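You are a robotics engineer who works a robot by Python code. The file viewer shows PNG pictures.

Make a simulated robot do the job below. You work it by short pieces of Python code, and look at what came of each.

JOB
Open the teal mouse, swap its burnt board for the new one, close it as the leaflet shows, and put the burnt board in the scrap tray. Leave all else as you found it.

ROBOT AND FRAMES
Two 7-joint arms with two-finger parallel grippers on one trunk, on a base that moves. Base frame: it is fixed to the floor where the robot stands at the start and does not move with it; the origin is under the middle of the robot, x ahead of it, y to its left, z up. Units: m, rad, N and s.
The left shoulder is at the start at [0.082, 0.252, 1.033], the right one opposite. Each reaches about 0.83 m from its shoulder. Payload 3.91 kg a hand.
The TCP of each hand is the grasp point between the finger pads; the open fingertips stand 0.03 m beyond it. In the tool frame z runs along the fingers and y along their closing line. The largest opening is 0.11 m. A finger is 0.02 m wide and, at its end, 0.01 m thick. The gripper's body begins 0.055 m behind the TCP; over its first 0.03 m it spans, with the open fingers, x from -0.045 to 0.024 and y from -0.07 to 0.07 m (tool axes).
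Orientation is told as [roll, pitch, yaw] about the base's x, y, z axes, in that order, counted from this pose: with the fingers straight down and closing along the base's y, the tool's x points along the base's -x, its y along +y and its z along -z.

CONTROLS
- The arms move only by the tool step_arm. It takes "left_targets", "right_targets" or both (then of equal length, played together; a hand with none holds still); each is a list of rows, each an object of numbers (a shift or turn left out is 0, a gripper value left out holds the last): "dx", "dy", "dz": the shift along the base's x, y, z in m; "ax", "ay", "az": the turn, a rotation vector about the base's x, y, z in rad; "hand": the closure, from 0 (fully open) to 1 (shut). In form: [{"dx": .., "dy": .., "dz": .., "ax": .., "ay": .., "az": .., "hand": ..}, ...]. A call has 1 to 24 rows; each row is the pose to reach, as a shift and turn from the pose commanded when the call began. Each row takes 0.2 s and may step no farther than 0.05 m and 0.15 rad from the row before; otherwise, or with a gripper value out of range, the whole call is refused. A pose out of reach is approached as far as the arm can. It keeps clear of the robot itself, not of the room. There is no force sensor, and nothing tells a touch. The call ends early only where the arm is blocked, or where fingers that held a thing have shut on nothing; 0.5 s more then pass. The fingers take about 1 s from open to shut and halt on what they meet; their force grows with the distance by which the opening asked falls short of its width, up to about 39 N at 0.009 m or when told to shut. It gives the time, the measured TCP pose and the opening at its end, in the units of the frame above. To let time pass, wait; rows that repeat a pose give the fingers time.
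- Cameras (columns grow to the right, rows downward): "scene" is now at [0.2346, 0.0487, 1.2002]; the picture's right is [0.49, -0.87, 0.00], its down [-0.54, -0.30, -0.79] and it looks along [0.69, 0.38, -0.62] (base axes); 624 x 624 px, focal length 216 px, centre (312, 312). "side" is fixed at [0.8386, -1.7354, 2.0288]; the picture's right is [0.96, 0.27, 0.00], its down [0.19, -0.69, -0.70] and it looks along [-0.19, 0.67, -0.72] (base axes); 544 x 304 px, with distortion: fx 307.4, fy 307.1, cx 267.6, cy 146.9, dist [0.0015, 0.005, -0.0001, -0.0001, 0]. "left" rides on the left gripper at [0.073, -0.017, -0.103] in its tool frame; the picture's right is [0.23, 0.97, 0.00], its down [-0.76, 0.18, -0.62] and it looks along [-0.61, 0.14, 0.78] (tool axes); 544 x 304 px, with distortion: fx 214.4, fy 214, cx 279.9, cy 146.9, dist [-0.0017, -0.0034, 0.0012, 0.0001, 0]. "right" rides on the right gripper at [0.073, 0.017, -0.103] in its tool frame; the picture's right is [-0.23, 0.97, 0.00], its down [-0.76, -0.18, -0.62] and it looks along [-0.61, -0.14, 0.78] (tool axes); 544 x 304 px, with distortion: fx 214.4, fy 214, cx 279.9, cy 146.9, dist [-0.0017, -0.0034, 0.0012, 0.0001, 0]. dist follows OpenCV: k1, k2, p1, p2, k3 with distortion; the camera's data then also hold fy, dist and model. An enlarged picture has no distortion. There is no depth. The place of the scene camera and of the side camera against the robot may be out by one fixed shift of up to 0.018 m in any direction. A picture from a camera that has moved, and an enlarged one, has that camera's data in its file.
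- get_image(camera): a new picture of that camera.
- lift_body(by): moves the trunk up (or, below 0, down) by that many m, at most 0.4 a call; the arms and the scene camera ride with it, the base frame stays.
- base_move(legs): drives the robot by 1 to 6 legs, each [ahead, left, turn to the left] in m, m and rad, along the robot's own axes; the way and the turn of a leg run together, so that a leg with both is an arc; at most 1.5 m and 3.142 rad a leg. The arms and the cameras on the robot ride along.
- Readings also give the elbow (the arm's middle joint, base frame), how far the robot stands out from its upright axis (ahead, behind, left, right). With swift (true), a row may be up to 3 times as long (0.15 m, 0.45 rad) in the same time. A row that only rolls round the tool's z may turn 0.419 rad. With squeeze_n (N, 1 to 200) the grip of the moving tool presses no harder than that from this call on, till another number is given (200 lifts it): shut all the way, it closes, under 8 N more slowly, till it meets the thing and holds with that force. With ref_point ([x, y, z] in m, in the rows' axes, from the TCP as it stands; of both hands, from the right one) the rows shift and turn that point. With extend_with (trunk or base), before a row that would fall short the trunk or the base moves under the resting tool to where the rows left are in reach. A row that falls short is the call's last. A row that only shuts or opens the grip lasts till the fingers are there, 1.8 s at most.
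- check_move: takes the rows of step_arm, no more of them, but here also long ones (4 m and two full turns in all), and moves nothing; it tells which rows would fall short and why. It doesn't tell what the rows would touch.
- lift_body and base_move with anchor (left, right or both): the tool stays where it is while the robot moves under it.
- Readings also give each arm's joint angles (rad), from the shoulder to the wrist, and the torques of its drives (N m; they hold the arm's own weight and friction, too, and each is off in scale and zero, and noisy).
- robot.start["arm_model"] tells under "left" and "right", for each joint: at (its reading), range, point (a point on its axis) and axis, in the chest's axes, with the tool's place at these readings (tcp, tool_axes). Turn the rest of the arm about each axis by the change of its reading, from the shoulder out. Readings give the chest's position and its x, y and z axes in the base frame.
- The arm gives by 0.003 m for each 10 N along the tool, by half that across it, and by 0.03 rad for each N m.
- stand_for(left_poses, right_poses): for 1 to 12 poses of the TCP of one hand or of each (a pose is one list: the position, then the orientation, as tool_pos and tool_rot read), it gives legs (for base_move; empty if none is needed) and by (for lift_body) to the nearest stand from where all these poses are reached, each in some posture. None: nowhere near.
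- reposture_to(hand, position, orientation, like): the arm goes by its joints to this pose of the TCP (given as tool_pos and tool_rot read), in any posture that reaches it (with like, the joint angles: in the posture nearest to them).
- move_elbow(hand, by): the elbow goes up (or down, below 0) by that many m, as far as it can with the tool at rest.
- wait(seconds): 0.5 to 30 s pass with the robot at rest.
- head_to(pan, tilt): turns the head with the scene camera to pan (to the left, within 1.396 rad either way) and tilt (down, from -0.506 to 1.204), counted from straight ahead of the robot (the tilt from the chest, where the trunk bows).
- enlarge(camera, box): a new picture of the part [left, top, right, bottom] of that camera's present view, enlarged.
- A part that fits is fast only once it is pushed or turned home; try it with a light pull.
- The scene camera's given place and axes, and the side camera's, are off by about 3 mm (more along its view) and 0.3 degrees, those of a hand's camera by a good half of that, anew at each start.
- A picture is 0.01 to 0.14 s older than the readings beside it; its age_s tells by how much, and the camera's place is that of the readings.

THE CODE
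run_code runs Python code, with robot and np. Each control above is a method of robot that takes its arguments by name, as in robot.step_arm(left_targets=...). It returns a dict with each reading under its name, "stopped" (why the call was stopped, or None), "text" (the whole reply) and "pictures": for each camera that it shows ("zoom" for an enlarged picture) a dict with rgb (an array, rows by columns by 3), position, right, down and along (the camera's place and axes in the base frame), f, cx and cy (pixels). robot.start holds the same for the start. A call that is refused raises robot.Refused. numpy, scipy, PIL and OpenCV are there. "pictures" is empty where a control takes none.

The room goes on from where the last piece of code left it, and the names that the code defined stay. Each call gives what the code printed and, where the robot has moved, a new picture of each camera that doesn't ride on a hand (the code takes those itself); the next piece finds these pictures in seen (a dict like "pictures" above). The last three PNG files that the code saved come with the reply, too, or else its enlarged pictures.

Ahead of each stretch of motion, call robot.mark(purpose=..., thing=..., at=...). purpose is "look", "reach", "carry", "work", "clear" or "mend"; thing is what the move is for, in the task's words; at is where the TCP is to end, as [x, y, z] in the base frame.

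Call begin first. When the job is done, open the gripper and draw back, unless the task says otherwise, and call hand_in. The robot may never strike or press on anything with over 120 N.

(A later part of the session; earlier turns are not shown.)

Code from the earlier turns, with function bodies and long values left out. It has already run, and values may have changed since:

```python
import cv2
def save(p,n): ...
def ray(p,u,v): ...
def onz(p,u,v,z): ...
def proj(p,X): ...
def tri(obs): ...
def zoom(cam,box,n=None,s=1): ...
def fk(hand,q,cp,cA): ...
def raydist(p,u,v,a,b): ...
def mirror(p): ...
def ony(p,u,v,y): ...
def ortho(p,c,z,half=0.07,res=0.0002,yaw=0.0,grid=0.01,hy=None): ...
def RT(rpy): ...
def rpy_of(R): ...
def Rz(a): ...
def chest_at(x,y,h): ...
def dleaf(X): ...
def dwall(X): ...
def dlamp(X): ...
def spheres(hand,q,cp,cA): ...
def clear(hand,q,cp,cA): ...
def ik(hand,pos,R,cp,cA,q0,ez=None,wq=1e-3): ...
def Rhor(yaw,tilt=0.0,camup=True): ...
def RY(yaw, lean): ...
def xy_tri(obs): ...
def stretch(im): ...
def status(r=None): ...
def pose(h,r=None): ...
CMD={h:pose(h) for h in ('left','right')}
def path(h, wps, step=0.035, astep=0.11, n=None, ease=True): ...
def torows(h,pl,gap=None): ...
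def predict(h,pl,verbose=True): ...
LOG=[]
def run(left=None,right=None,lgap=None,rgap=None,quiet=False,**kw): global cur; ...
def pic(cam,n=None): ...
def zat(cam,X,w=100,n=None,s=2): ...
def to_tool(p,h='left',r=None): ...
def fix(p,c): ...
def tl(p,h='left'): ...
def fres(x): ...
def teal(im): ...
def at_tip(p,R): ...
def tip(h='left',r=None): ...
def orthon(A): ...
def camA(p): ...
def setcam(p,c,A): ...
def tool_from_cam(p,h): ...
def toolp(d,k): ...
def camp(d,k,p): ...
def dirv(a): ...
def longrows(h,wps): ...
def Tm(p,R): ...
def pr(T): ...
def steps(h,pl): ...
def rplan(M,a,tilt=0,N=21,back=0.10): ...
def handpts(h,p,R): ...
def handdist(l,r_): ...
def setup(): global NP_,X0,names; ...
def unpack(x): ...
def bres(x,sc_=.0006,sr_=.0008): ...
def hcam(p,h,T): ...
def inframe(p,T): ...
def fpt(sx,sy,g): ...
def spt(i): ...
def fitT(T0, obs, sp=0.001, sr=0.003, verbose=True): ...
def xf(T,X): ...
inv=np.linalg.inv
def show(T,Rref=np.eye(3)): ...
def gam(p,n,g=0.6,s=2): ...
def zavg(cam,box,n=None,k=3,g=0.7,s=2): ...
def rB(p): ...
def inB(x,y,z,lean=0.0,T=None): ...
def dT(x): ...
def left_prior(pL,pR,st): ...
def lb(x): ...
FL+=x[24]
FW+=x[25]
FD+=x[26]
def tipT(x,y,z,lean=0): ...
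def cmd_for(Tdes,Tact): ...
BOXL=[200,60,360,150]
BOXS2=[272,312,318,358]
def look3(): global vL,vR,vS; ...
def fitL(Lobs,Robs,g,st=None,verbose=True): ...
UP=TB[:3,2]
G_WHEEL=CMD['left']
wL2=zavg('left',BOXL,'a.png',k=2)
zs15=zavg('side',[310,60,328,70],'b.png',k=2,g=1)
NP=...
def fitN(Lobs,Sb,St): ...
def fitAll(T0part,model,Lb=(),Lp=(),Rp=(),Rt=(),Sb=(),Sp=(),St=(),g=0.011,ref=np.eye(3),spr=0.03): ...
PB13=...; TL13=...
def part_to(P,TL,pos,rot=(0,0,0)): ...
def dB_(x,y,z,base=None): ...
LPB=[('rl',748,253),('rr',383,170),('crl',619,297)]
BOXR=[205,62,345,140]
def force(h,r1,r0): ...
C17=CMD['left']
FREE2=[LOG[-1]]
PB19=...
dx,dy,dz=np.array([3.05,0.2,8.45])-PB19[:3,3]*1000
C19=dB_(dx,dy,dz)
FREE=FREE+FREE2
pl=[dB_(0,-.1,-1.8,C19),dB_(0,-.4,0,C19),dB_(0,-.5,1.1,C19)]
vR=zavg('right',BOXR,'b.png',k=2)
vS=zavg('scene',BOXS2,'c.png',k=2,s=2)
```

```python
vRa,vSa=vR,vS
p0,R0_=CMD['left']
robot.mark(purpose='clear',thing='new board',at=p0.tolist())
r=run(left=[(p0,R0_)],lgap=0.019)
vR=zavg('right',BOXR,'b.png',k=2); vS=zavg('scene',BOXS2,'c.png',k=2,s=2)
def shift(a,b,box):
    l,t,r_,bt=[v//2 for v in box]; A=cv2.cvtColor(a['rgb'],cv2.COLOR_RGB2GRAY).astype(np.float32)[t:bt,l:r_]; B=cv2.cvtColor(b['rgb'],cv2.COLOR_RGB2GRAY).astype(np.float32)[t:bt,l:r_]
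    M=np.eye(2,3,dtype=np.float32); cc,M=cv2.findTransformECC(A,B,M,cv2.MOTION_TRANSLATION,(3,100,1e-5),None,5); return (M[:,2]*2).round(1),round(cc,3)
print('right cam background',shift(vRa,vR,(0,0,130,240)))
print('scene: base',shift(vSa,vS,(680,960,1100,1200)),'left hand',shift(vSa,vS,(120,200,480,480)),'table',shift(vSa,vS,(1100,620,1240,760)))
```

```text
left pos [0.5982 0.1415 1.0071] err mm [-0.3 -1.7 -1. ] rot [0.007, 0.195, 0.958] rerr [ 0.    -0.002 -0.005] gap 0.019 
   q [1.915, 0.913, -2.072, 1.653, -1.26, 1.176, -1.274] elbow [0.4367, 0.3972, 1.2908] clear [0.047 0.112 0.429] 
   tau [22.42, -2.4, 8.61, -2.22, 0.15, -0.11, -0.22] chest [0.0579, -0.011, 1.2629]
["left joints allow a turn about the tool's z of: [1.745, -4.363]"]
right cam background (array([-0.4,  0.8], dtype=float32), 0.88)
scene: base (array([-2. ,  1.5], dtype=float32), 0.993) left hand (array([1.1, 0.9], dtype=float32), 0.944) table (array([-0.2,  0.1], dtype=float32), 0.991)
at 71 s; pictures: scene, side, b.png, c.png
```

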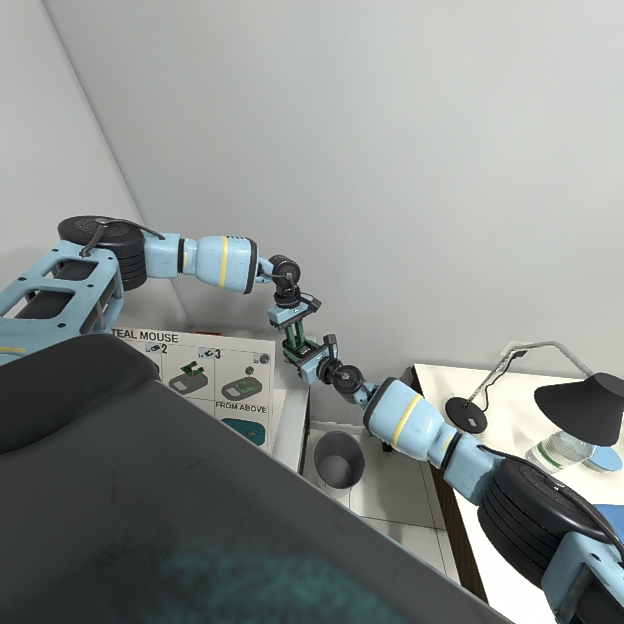

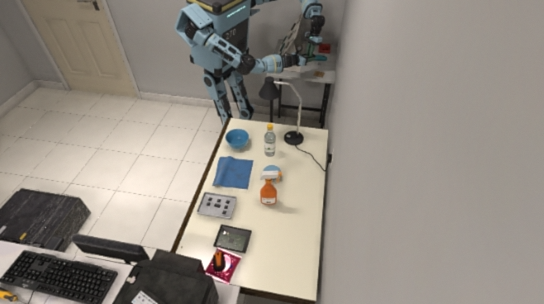

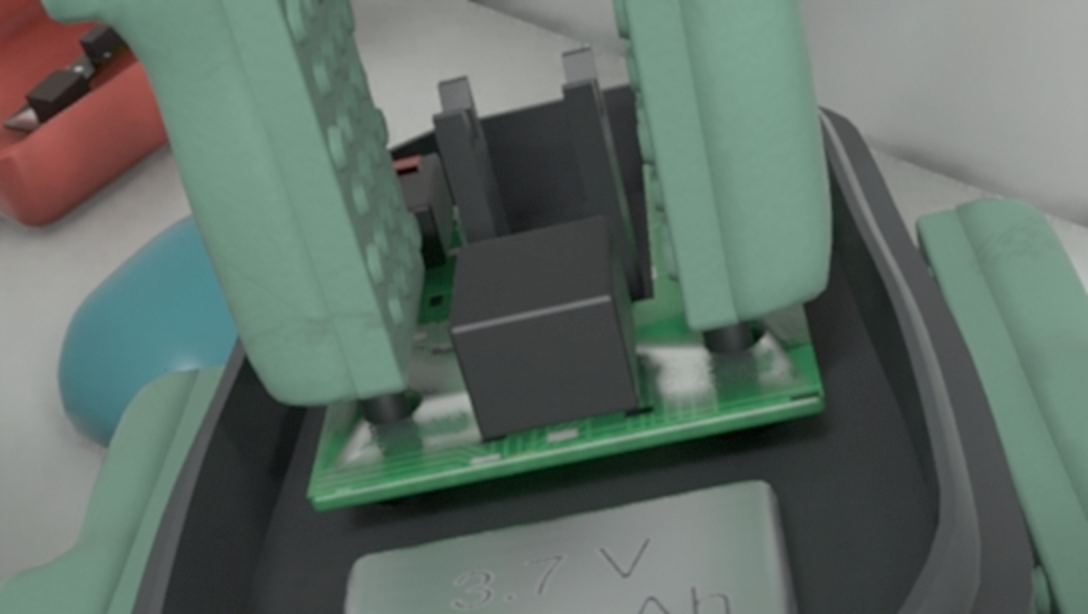

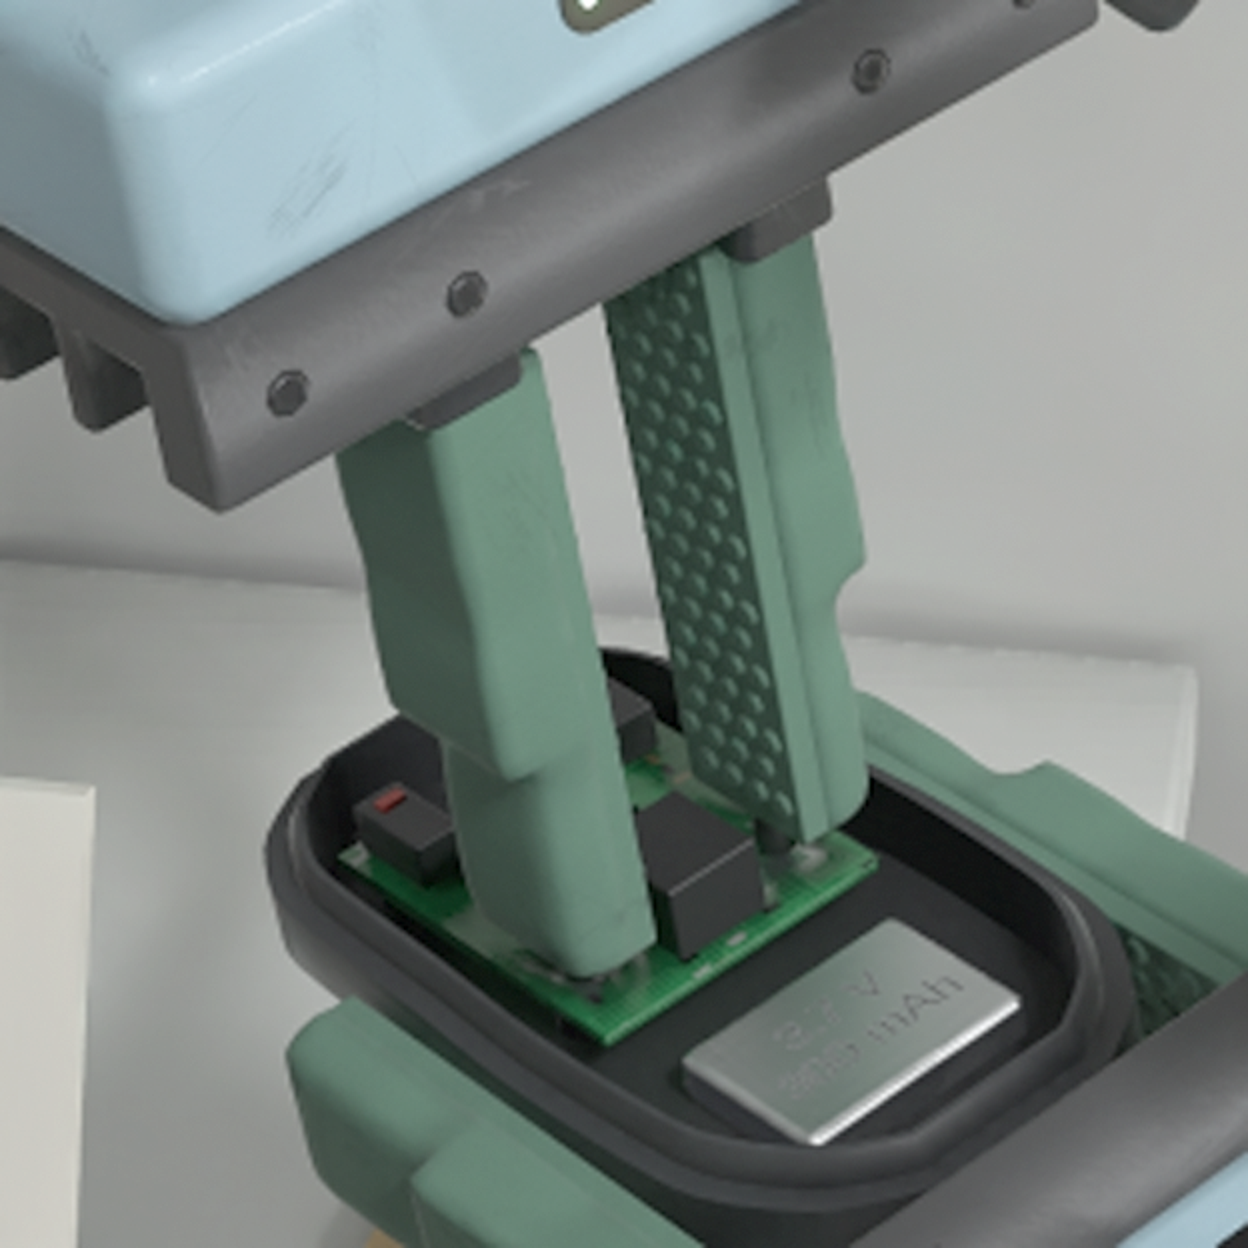

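```python
C20=dB_(0,.4,0)
pl=[C20]+[dB_(0,0,z,C20) for z in (-3,-6,-8.5,-10.5)]
robot.mark(purpose='work',thing='new board',at=pl[-1][0].tolist())
r=run(left=[CMD['left']],lgap=0.0,squeeze_n=200,quiet=True); print(r['left_finger_gap'])
r=run(left=pl[1:]); print('on left',force('left',LOG[-1],FREE),'on right',force('right',LOG[-1],FREE))
look3()
```

```text
["left joints allow a turn about the tool's z of: [1.745, -4.363]"]
0.011
left pos [0.599  0.14   1.0026] err mm [ 2.1 -1.7  4.7] rot [0.002, 0.198, 0.956] rerr [-0.005 -0.005 -0.006] gap 0.011 
   q [1.902, 0.911, -2.07, 1.651, -1.265, 1.162, -1.274] elbow [0.4351, 0.3988, 1.2899] clear [0.047 0.113 0.428] 
   tau [15.18, -3.16, 4.97, -1.86, -0.12, -0.38, -0.19] chest [0.0579, -0.011, 1.2629]
["left joints allow a turn about the tool's z of: [1.745, -4.363]"]
on left [-1.2  1.8 14.8] on right [  1.7  -3.8 -15.6]
at 73 s; pictures: scene, side, a.png, b.png, c.png
```

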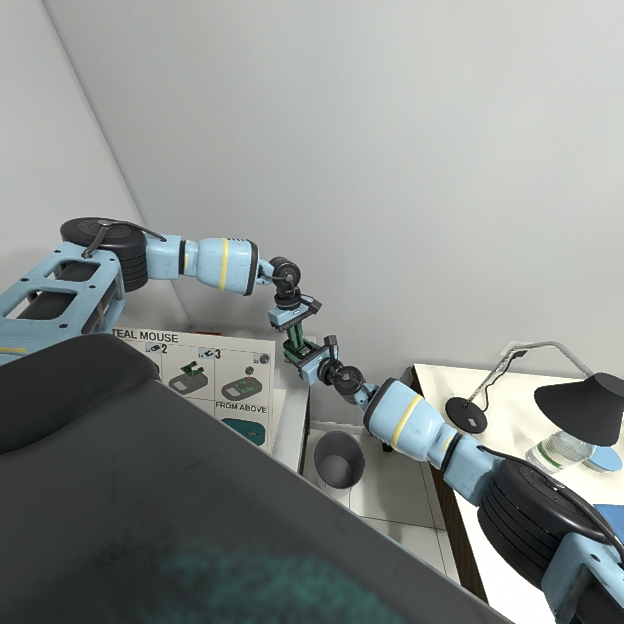

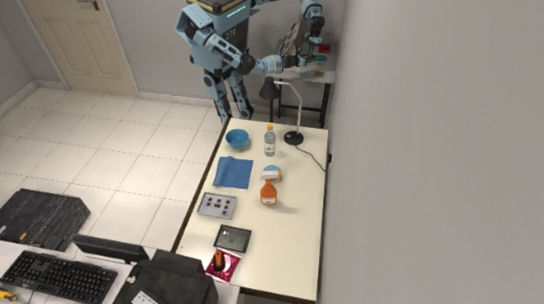

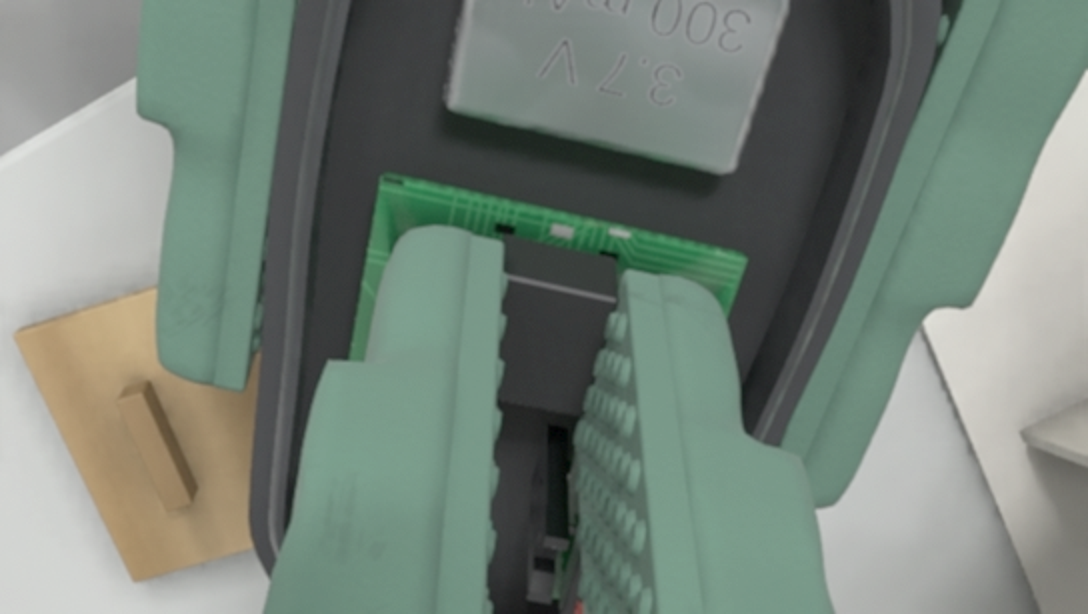

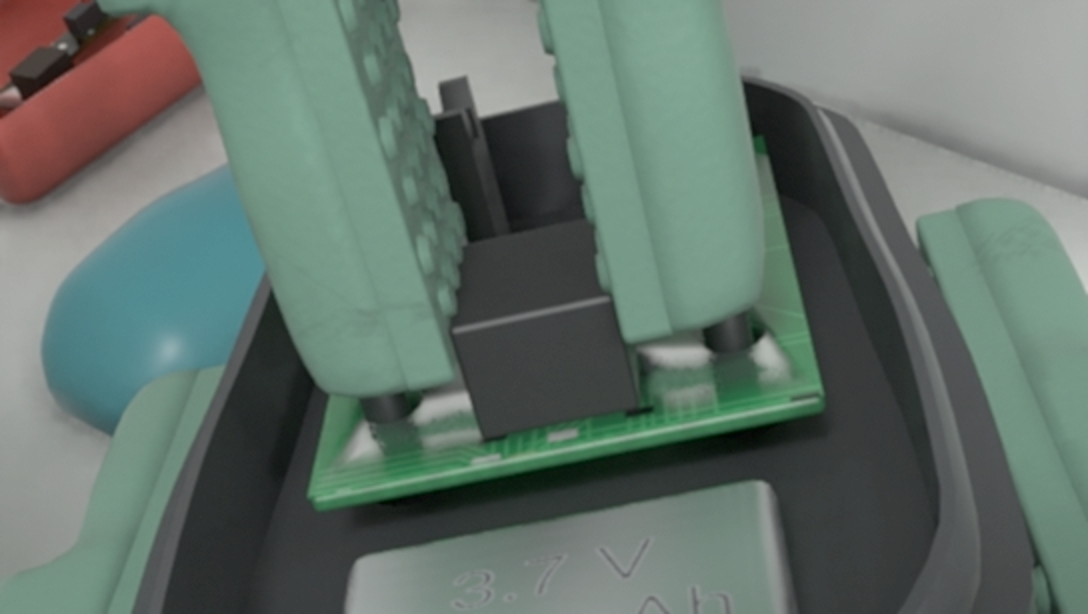

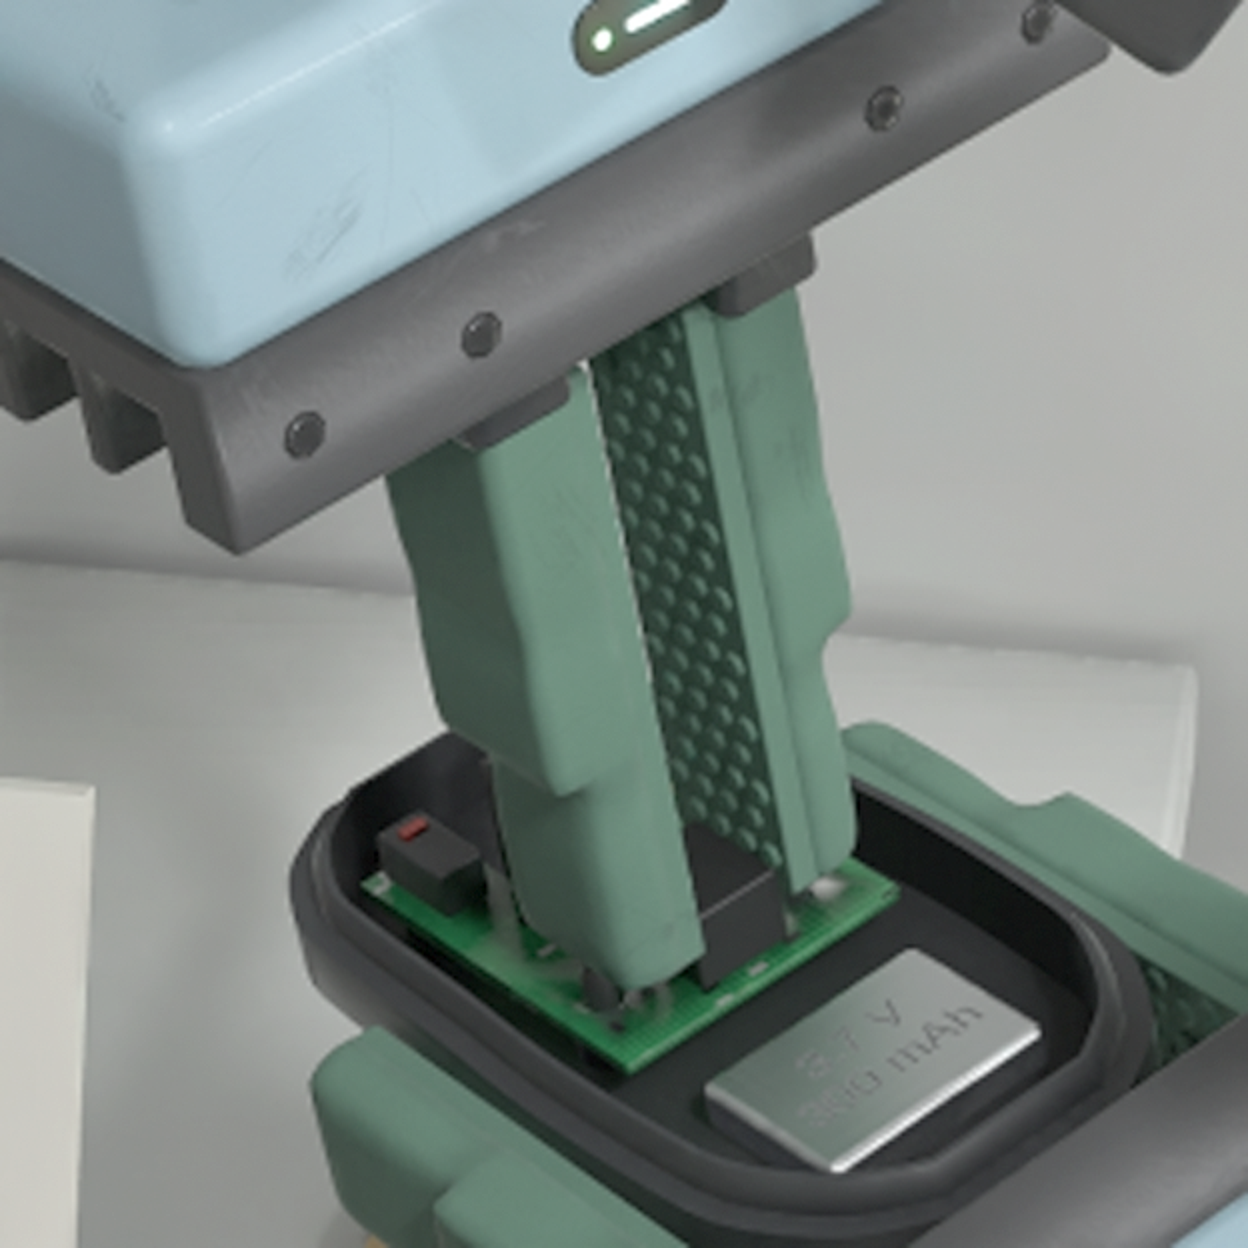

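```python
pl=[dB_(0,0,-5,C20),dB_(0,.2,-1,C20),dB_(0,.6,1.2,C20)]
robot.mark(purpose='work',thing='new board',at=pl[-1][0].tolist())
r=run(left=pl); print('on left',force('left',LOG[-1],FREE),'on right',force('right',LOG[-1],FREE))
vR=zavg('right',BOXR,'b.png',k=2); vS=zavg('scene',BOXS2,'c.png',k=2,s=2)
```

```text
left pos [0.5971 0.1448 1.0086] err mm [-0.7  0.8 -0.7] rot [0.006, 0.196, 0.959] rerr [-0.001 -0.002 -0.004] gap 0.0108 
   q [1.913, 0.92, -2.065, 1.656, -1.264, 1.182, -1.276] elbow [0.4308, 0.4, 1.2921] clear [0.047 0.112 0.431] 
   tau [22.51, -1.56, 8.17, -2.2, 0.07, 0.0, -0.18] chest [0.0579, -0.0111, 1.2629]
["left joints allow a turn about the tool's z of: [1.745, -4.363]"]
on left [-0.8 -0.3  0.5] on right [0.1 0.6 0.4]
at 74 s; pictures: scene, side, b.png, c.png
```

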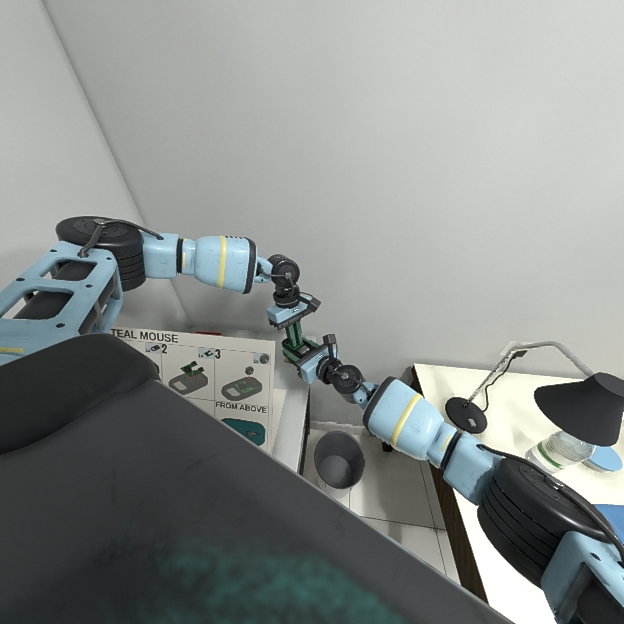

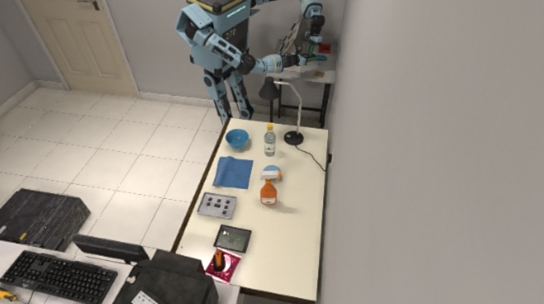

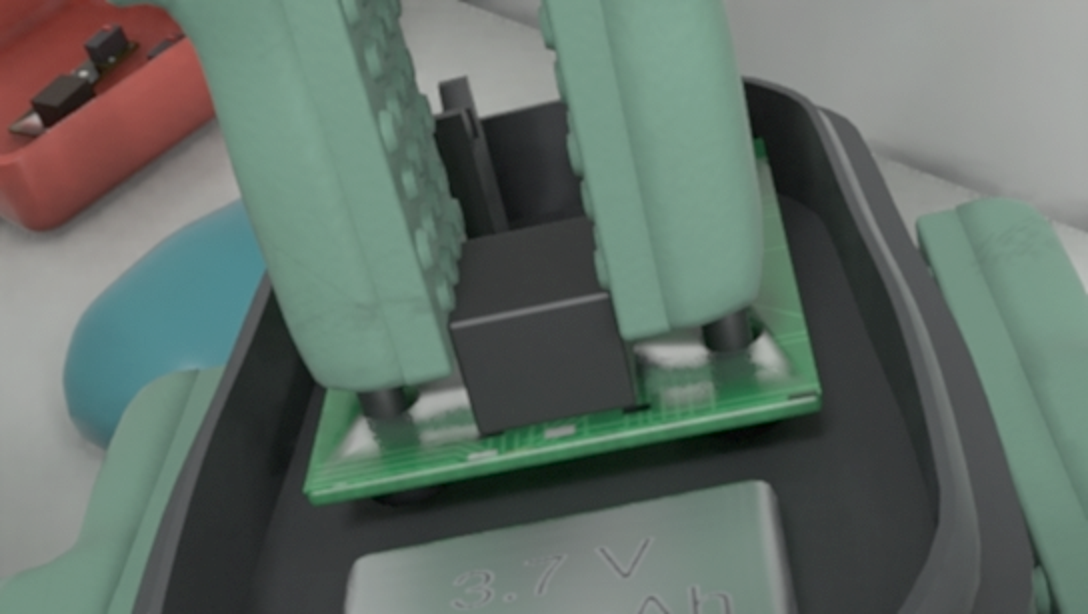

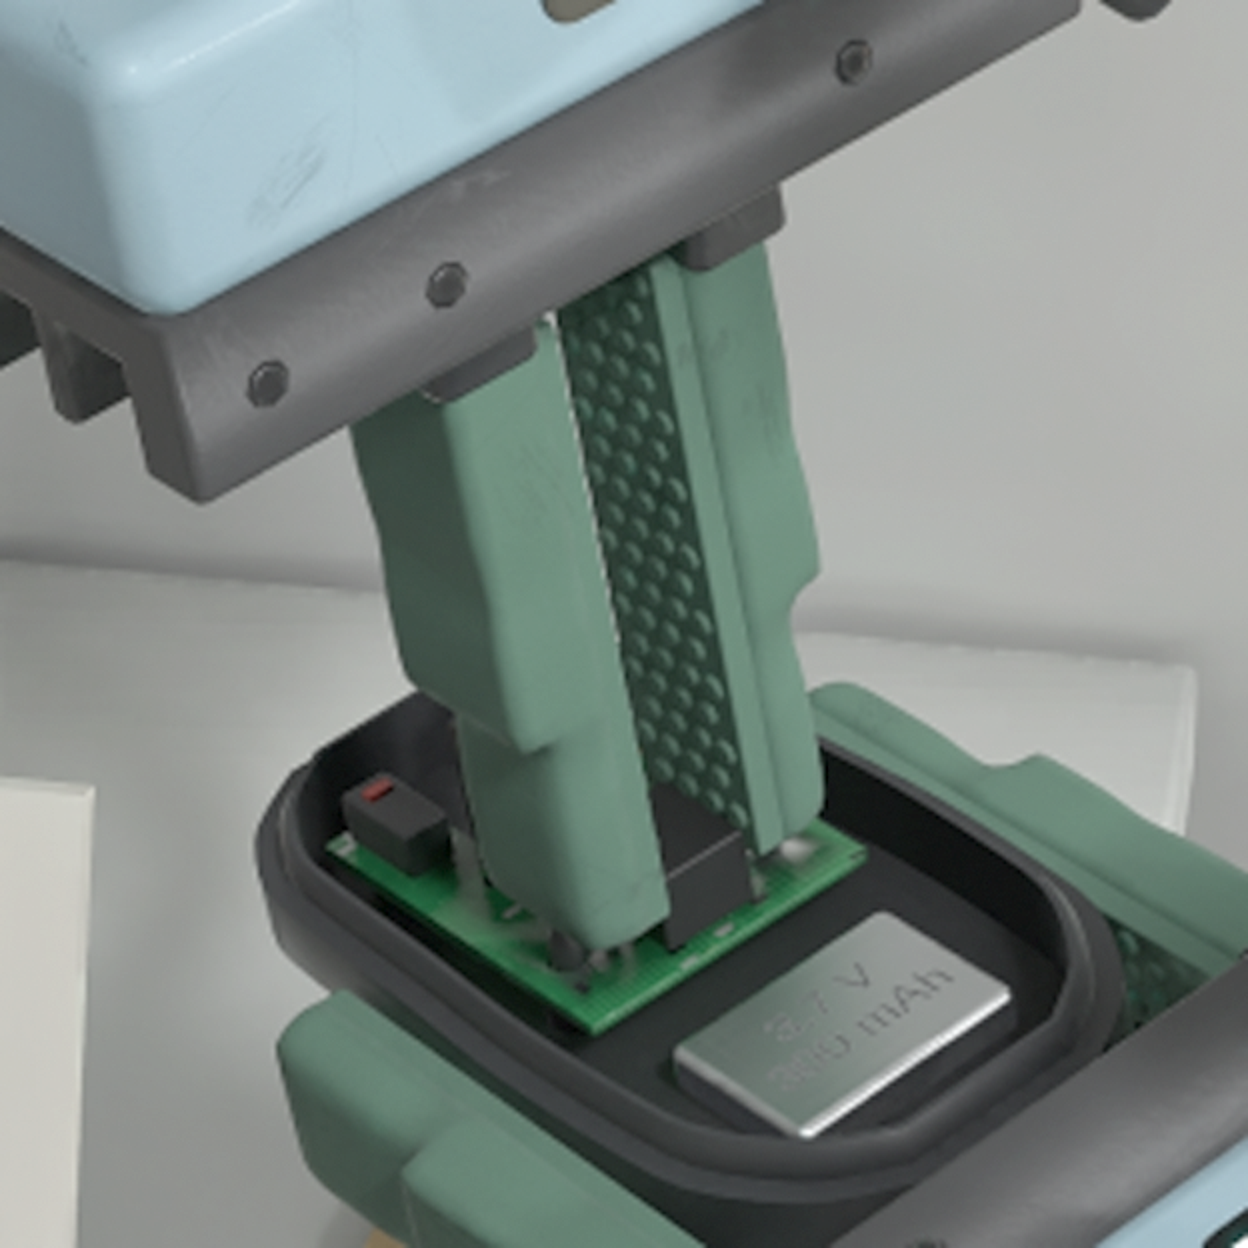

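```python
vRa,vSa=vR,vS
p0,R0_=CMD['left']
robot.mark(purpose='clear',thing='new board',at=p0.tolist())
r=run(left=[(p0,R0_)],lgap=0.019)
vR=zavg('right',BOXR,'b.png',k=2); vS=zavg('scene',BOXS2,k=2,s=2)
print('right cam background',shift(vRa,vR,(0,60,110,240)),'board',shift(vRa,vR,(440,400,840,500)))
print('scene: base',shift(vSa,vS,(680,960,1100,1200)),'left hand',shift(vSa,vS,(120,200,340,480)),'table',shift(vSa,vS,(1100,620,1240,760)))
zs16=zavg('side',[310,60,328,70],'a.png',k=2,g=1)
```

```text
left pos [0.597  0.145  1.0083] err mm [-0.8  1.  -1. ] rot [0.006, 0.196, 0.958] rerr [-0.001 -0.002 -0.005] gap 0.0188 
   q [1.913, 0.92, -2.065, 1.655, -1.264, 1.182, -1.276] elbow [0.4308, 0.4, 1.2921] clear [0.047 0.112 0.432] 
   tau [22.81, -2.08, 8.49, -2.05, 0.15, -0.08, -0.19] chest [0.0579, -0.011, 1.2629]
["left joints allow a turn about the tool's z of: [1.745, -4.363]"]
right cam background (array([-6.6, -4.7], dtype=float32), 0.978) board (array([-2.5,  1.7], dtype=float32), 0.967)
scene: base (array([12.1,  7.3], dtype=float32), 0.997) left hand (array([-2.9,  3. ], dtype=float32), 0.965) table (array([0.4, 0.1], dtype=float32), 0.96)
at 74 s; pictures: scene, side, b.png, a.png
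```

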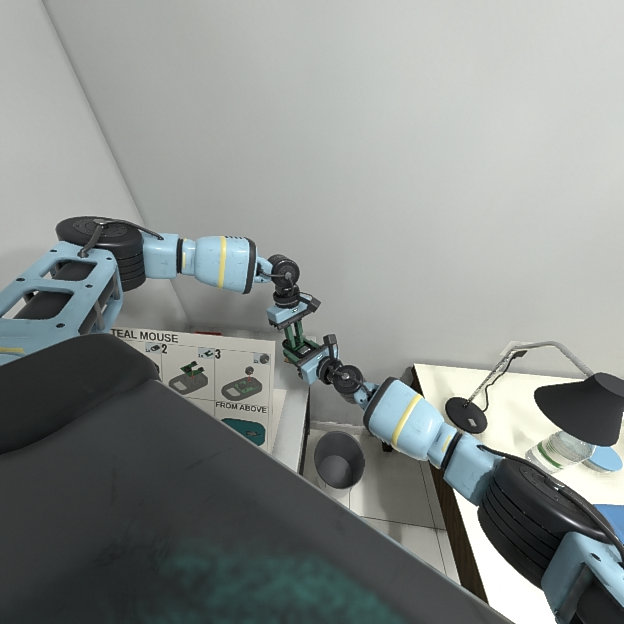

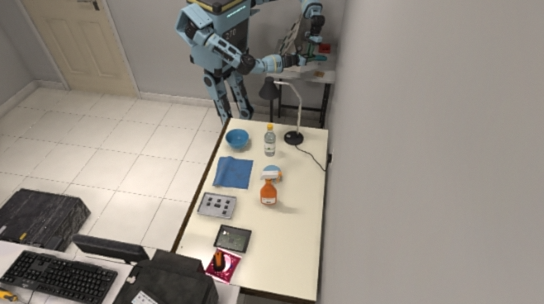

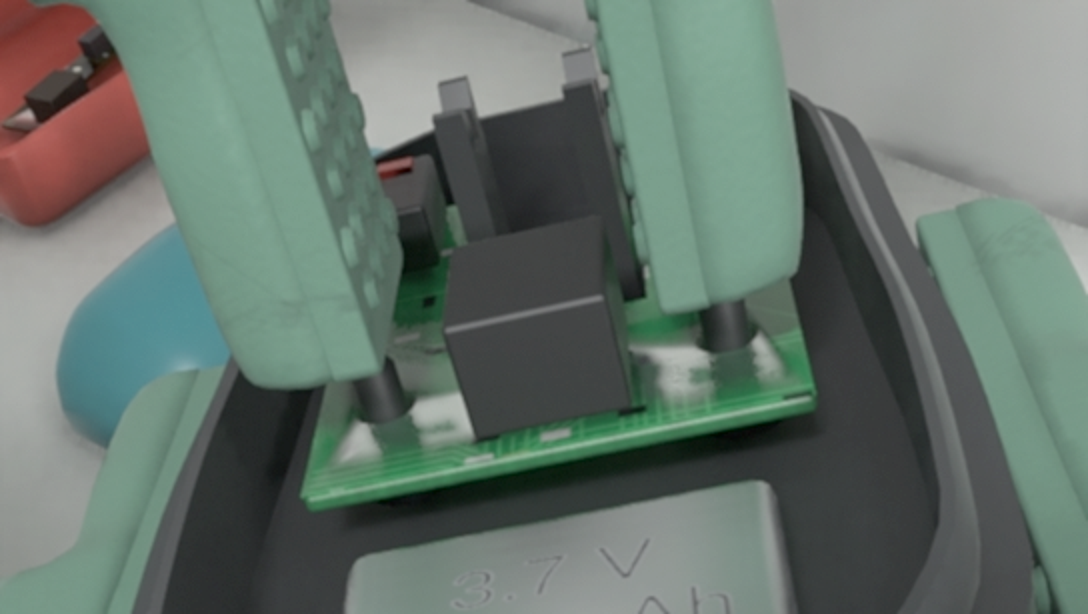

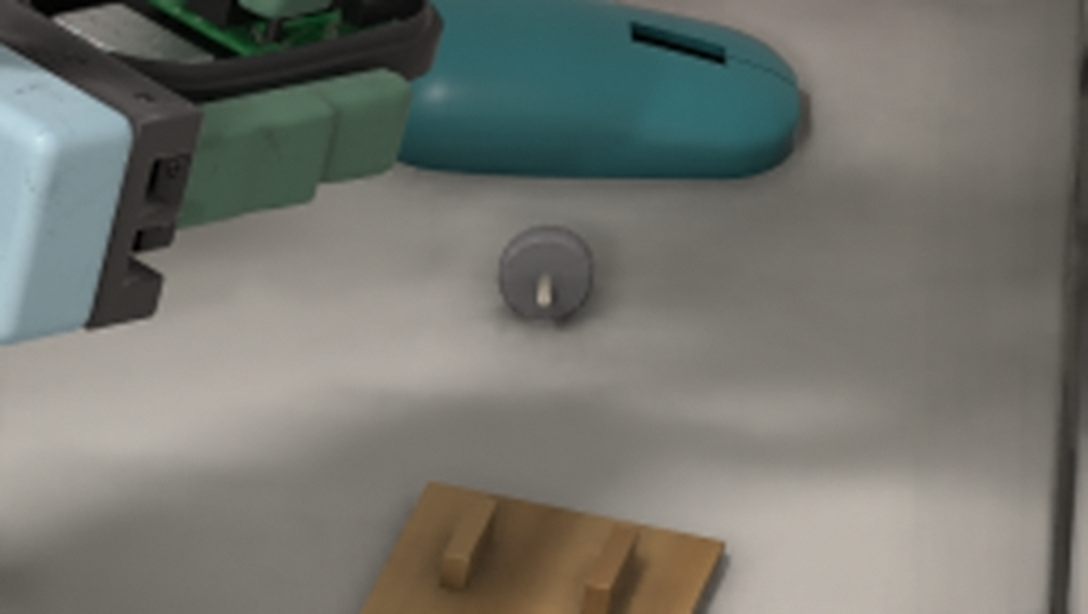

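```python
p0,R0_=CMD['left']; pw,RWt=G_WHEEL
pl=path('left',[(p0+.025*UP,R0_),(p0+.05*UP+[0.01,.03,0],RY(.85,.19)),([.645,.26,1.02],RY(.45,.15)),(pw+[0,-.003,.08],RWt),(pw+[0,0,.02],RWt)],step=0.032)
pl+=[(pw+[0,0,.007],RWt),(pw+[0,0,.0005],RWt)]
predict('left',pl); print(steps('left',pl))
robot.mark(purpose='reach',thing='wheel of the teal mouse',at=pw.tolist())
r=run(left=pl)
vL=zavg('left',BOXL,'a.png',k=2); zs17=zavg('side',[310,60,328,70],'b.png',k=2,g=1)
print('wheel in left cam',shift(wL2,vL,(484,210,604,450)),'finger in side',shift(zs15,zs17,(480,100,640,280)),'stand',shift(zs15,zs17,(380,470,760,610))[0])
newRB=zavg('right',BOXR,'c.png',k=2)
```

```text
left rows 15 min clear [0.039 0.052 0.434] err 0.0 q end [ 1.58  0.91 -2.08  1.16 -1.31  1.07 -2.55] elbow [0.434 0.395 1.218]
(np.float64(0.02856420966305328), 0.09744621317724077)
left pos [0.6584 0.2918 0.8638] err mm [ 1.4 -0.3 -2.3] rot [0.003, 0.099, 0.121] rerr [ 0.003 -0.001  0.001] gap 0.0188 
   q [1.569, 0.902, -2.066, 1.154, -1.321, 1.079, -2.545] elbow [0.4348, 0.3963, 1.2195] clear [0.038 0.053 0.592] 
   tau [23.78, 1.4, 6.62, -2.41, 0.0, -0.05, -0.14] chest [0.0573, -0.0108, 1.2633]
["left joints allow a turn about the tool's z of: [0.349, -5.585]"]
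wheel in left cam (array([ 14. , -47.5], dtype=float32), 0.575) finger in side (array([3. , 1.2], dtype=float32), 0.977) stand [-5.2 15.9]
at 78 s; pictures: scene, side, a.png, b.png, c.png
```

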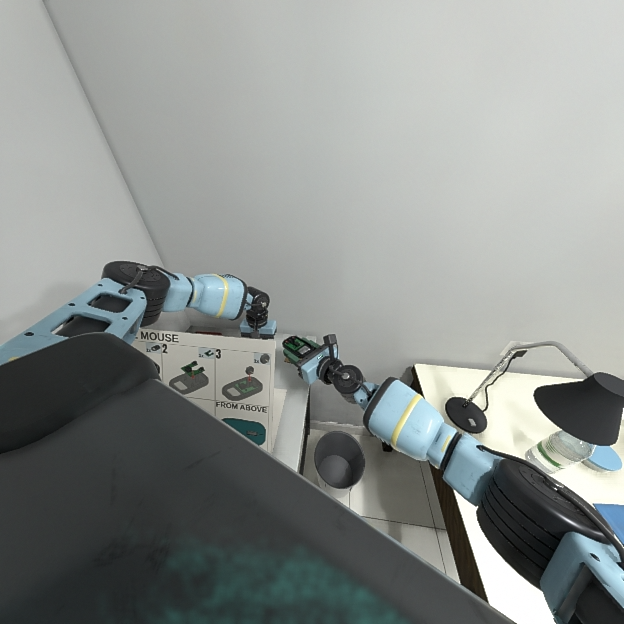

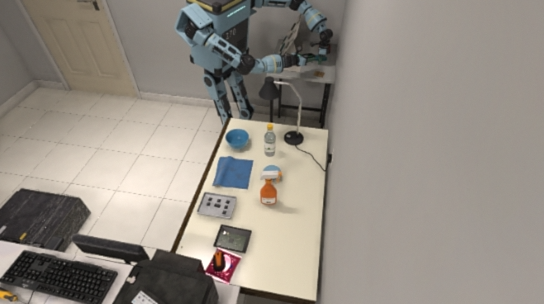

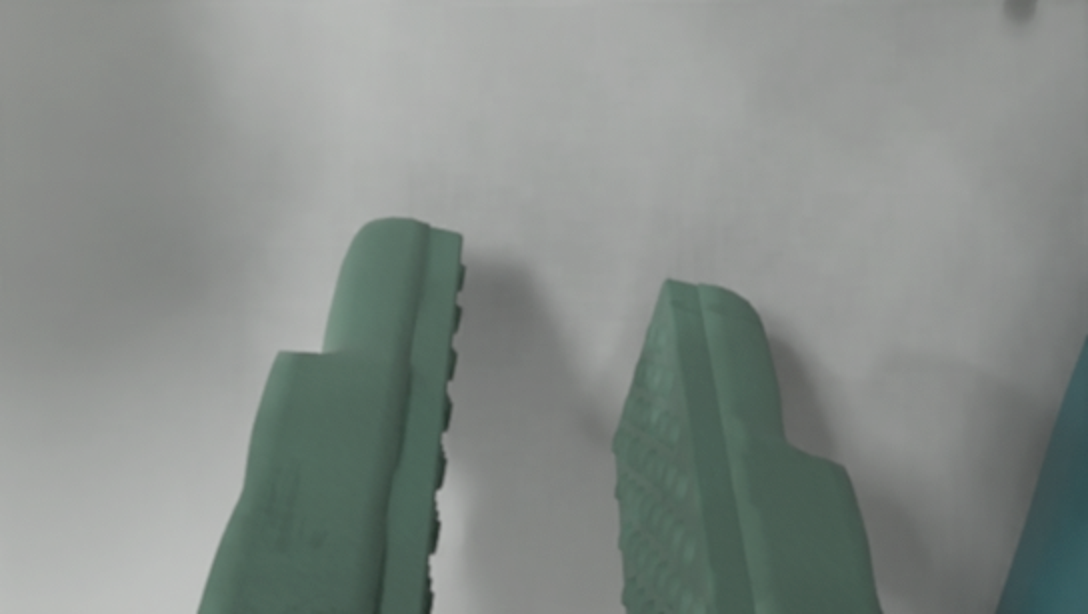

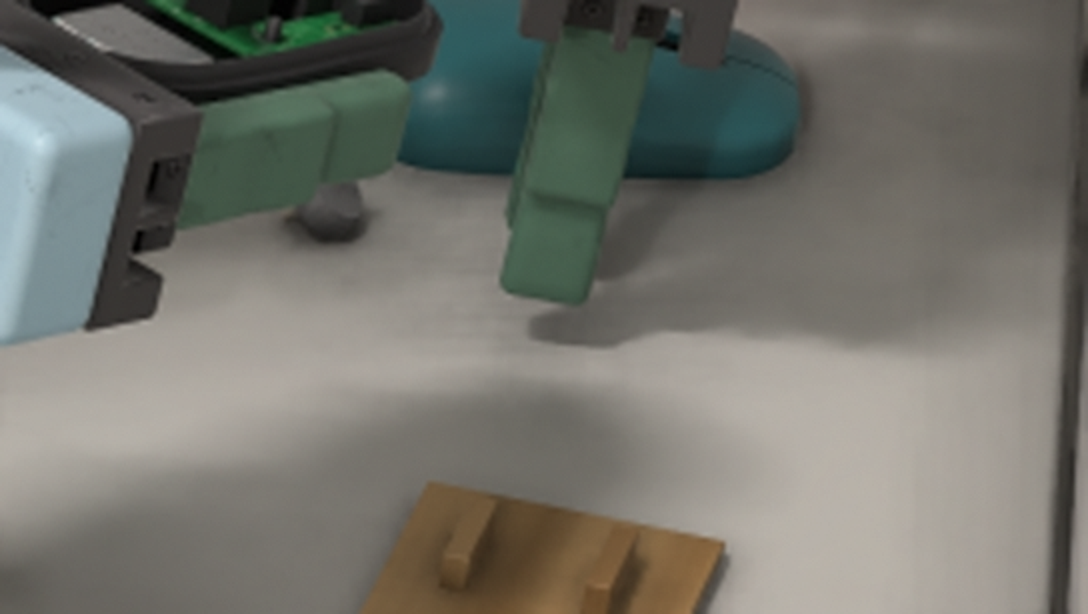

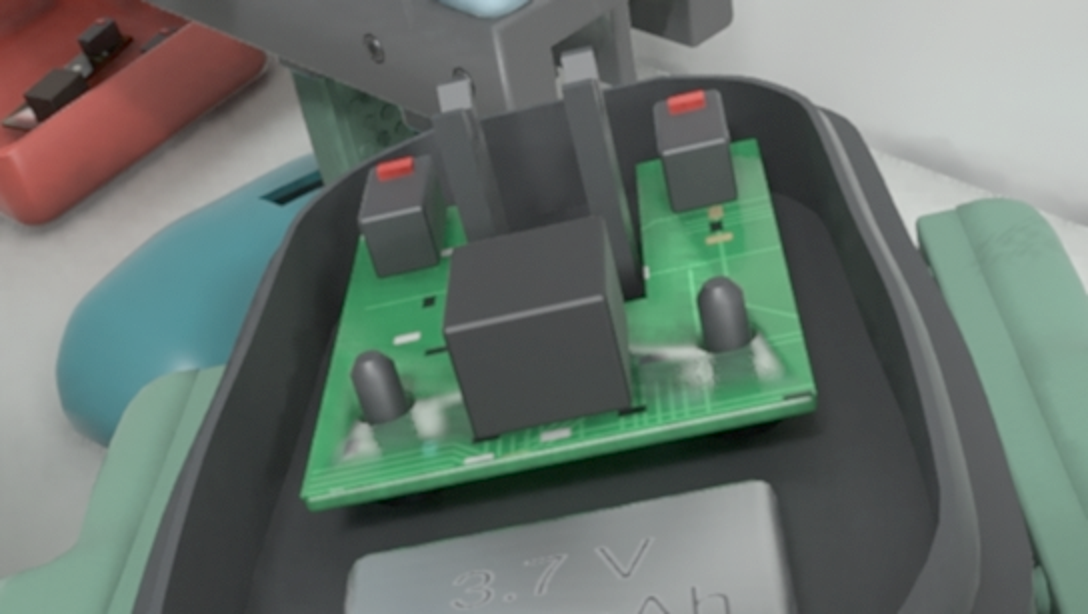

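```python
L5=pic('left','a.png'); zw1=zavg('left',[300,5,400,61],'b.png',k=3,g=0.9)
R5=pic('right'); print(proj(R5,[.6,.32,.83]))
zw2=zavg('right',[160,70,260,126],'c.png',k=3,g=0.9)
```

```text
[[231.6152 126.2311]]
at 78 s; pictures: a.png, b.png, c.png
```

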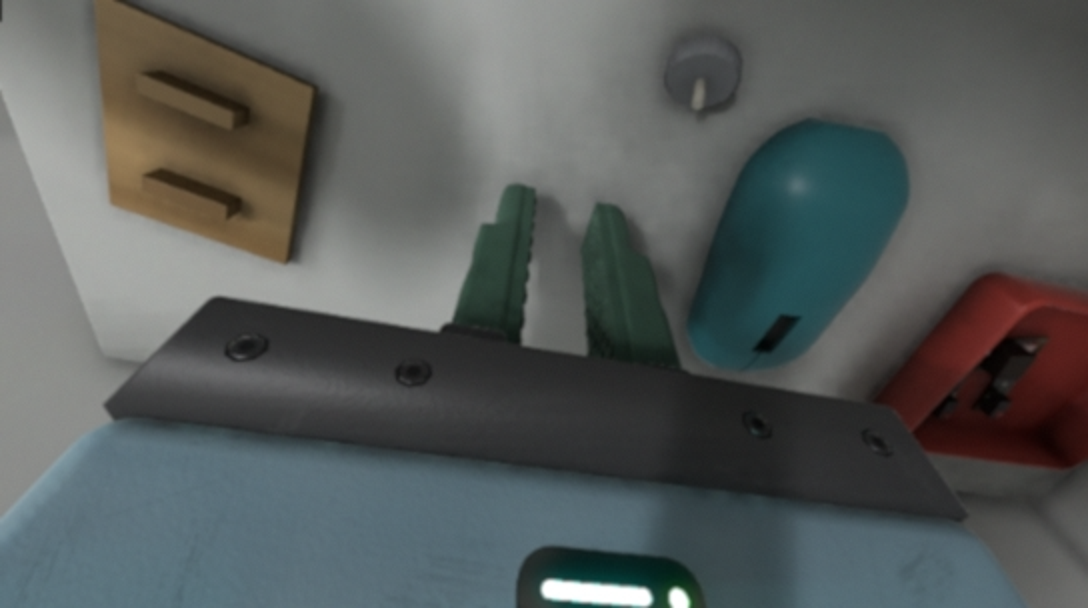

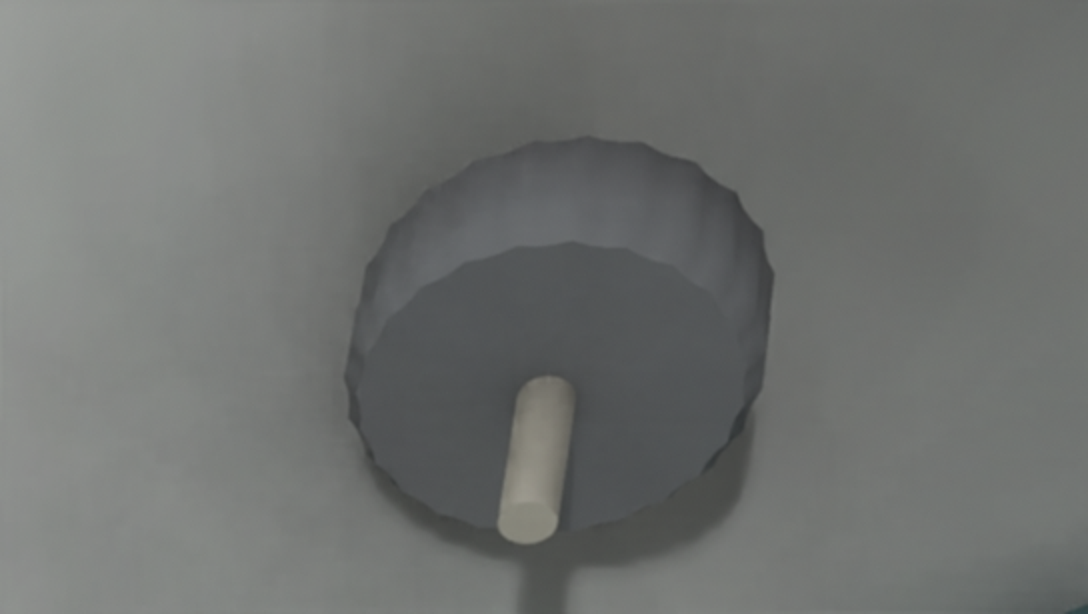

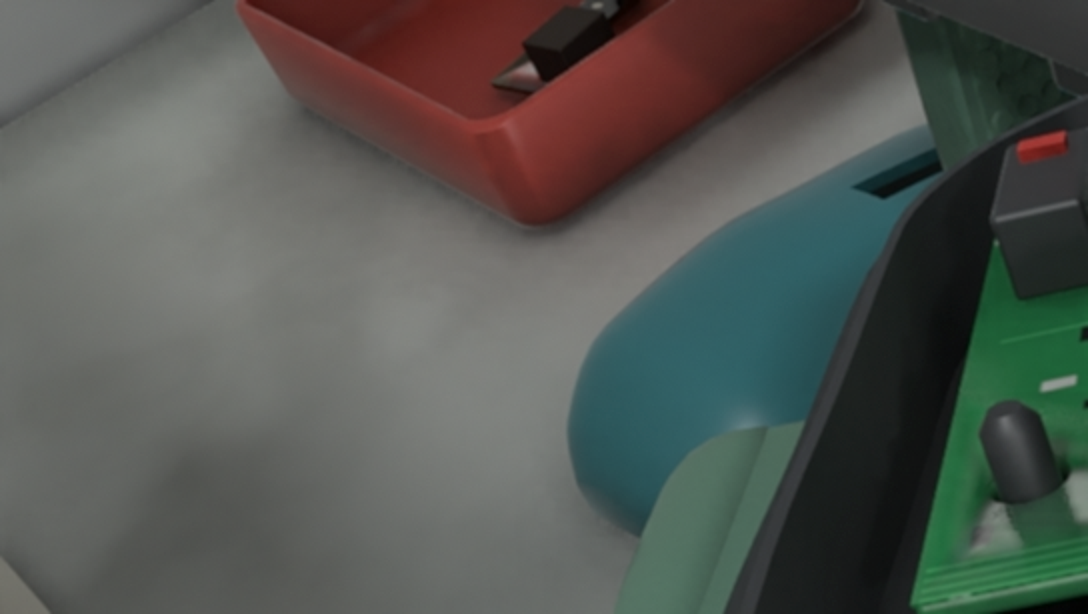

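```python
print(CMD['left'], pose('left'))
L5=pic('left','L5.png')
```

```text
(array([0.657 , 0.2921, 0.8661]), array([[-0.9878, -0.1197, -0.0991],
       [-0.1191,  0.9928, -0.012 ],
       [ 0.0998, -0.    , -0.995 ]])) (array([0.6584, 0.2918, 0.8638]), array([[-0.9878, -0.1204, -0.0985],
       [-0.1201,  0.9927, -0.009 ],
       [ 0.0988,  0.003 , -0.9951]]))
at 78 s; pictures: L5.png
```

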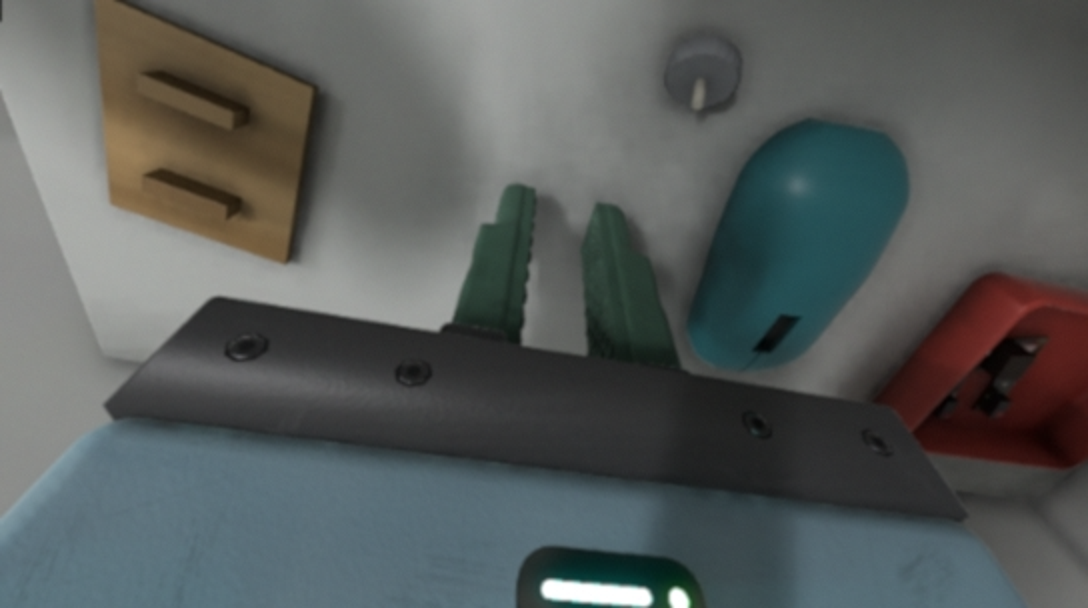

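```python
print(FW,FD,FL)
zw2=zavg('left',[306,10,396,60],'zw2.png',k=4,g=0.7)
sc=pic('scene','sc.png'); sd=pic('side','sd.png')
W0=np.array([0.598,0.32,0.83])
print(proj(fix(sc,'scene'),W0),proj(fix(sd,'side'),W0))
print(fix(zw2,'left')['position'])
```

```text
0.00964600420389787 0.0009549840943953688 0.03004852179931183
[[248.3766 364.168 ]] [[312.0038  60.7965]]
[0.6001 0.2688 0.9739]
at 78 s; pictures: zw2.png, sc.png, sd.png
```

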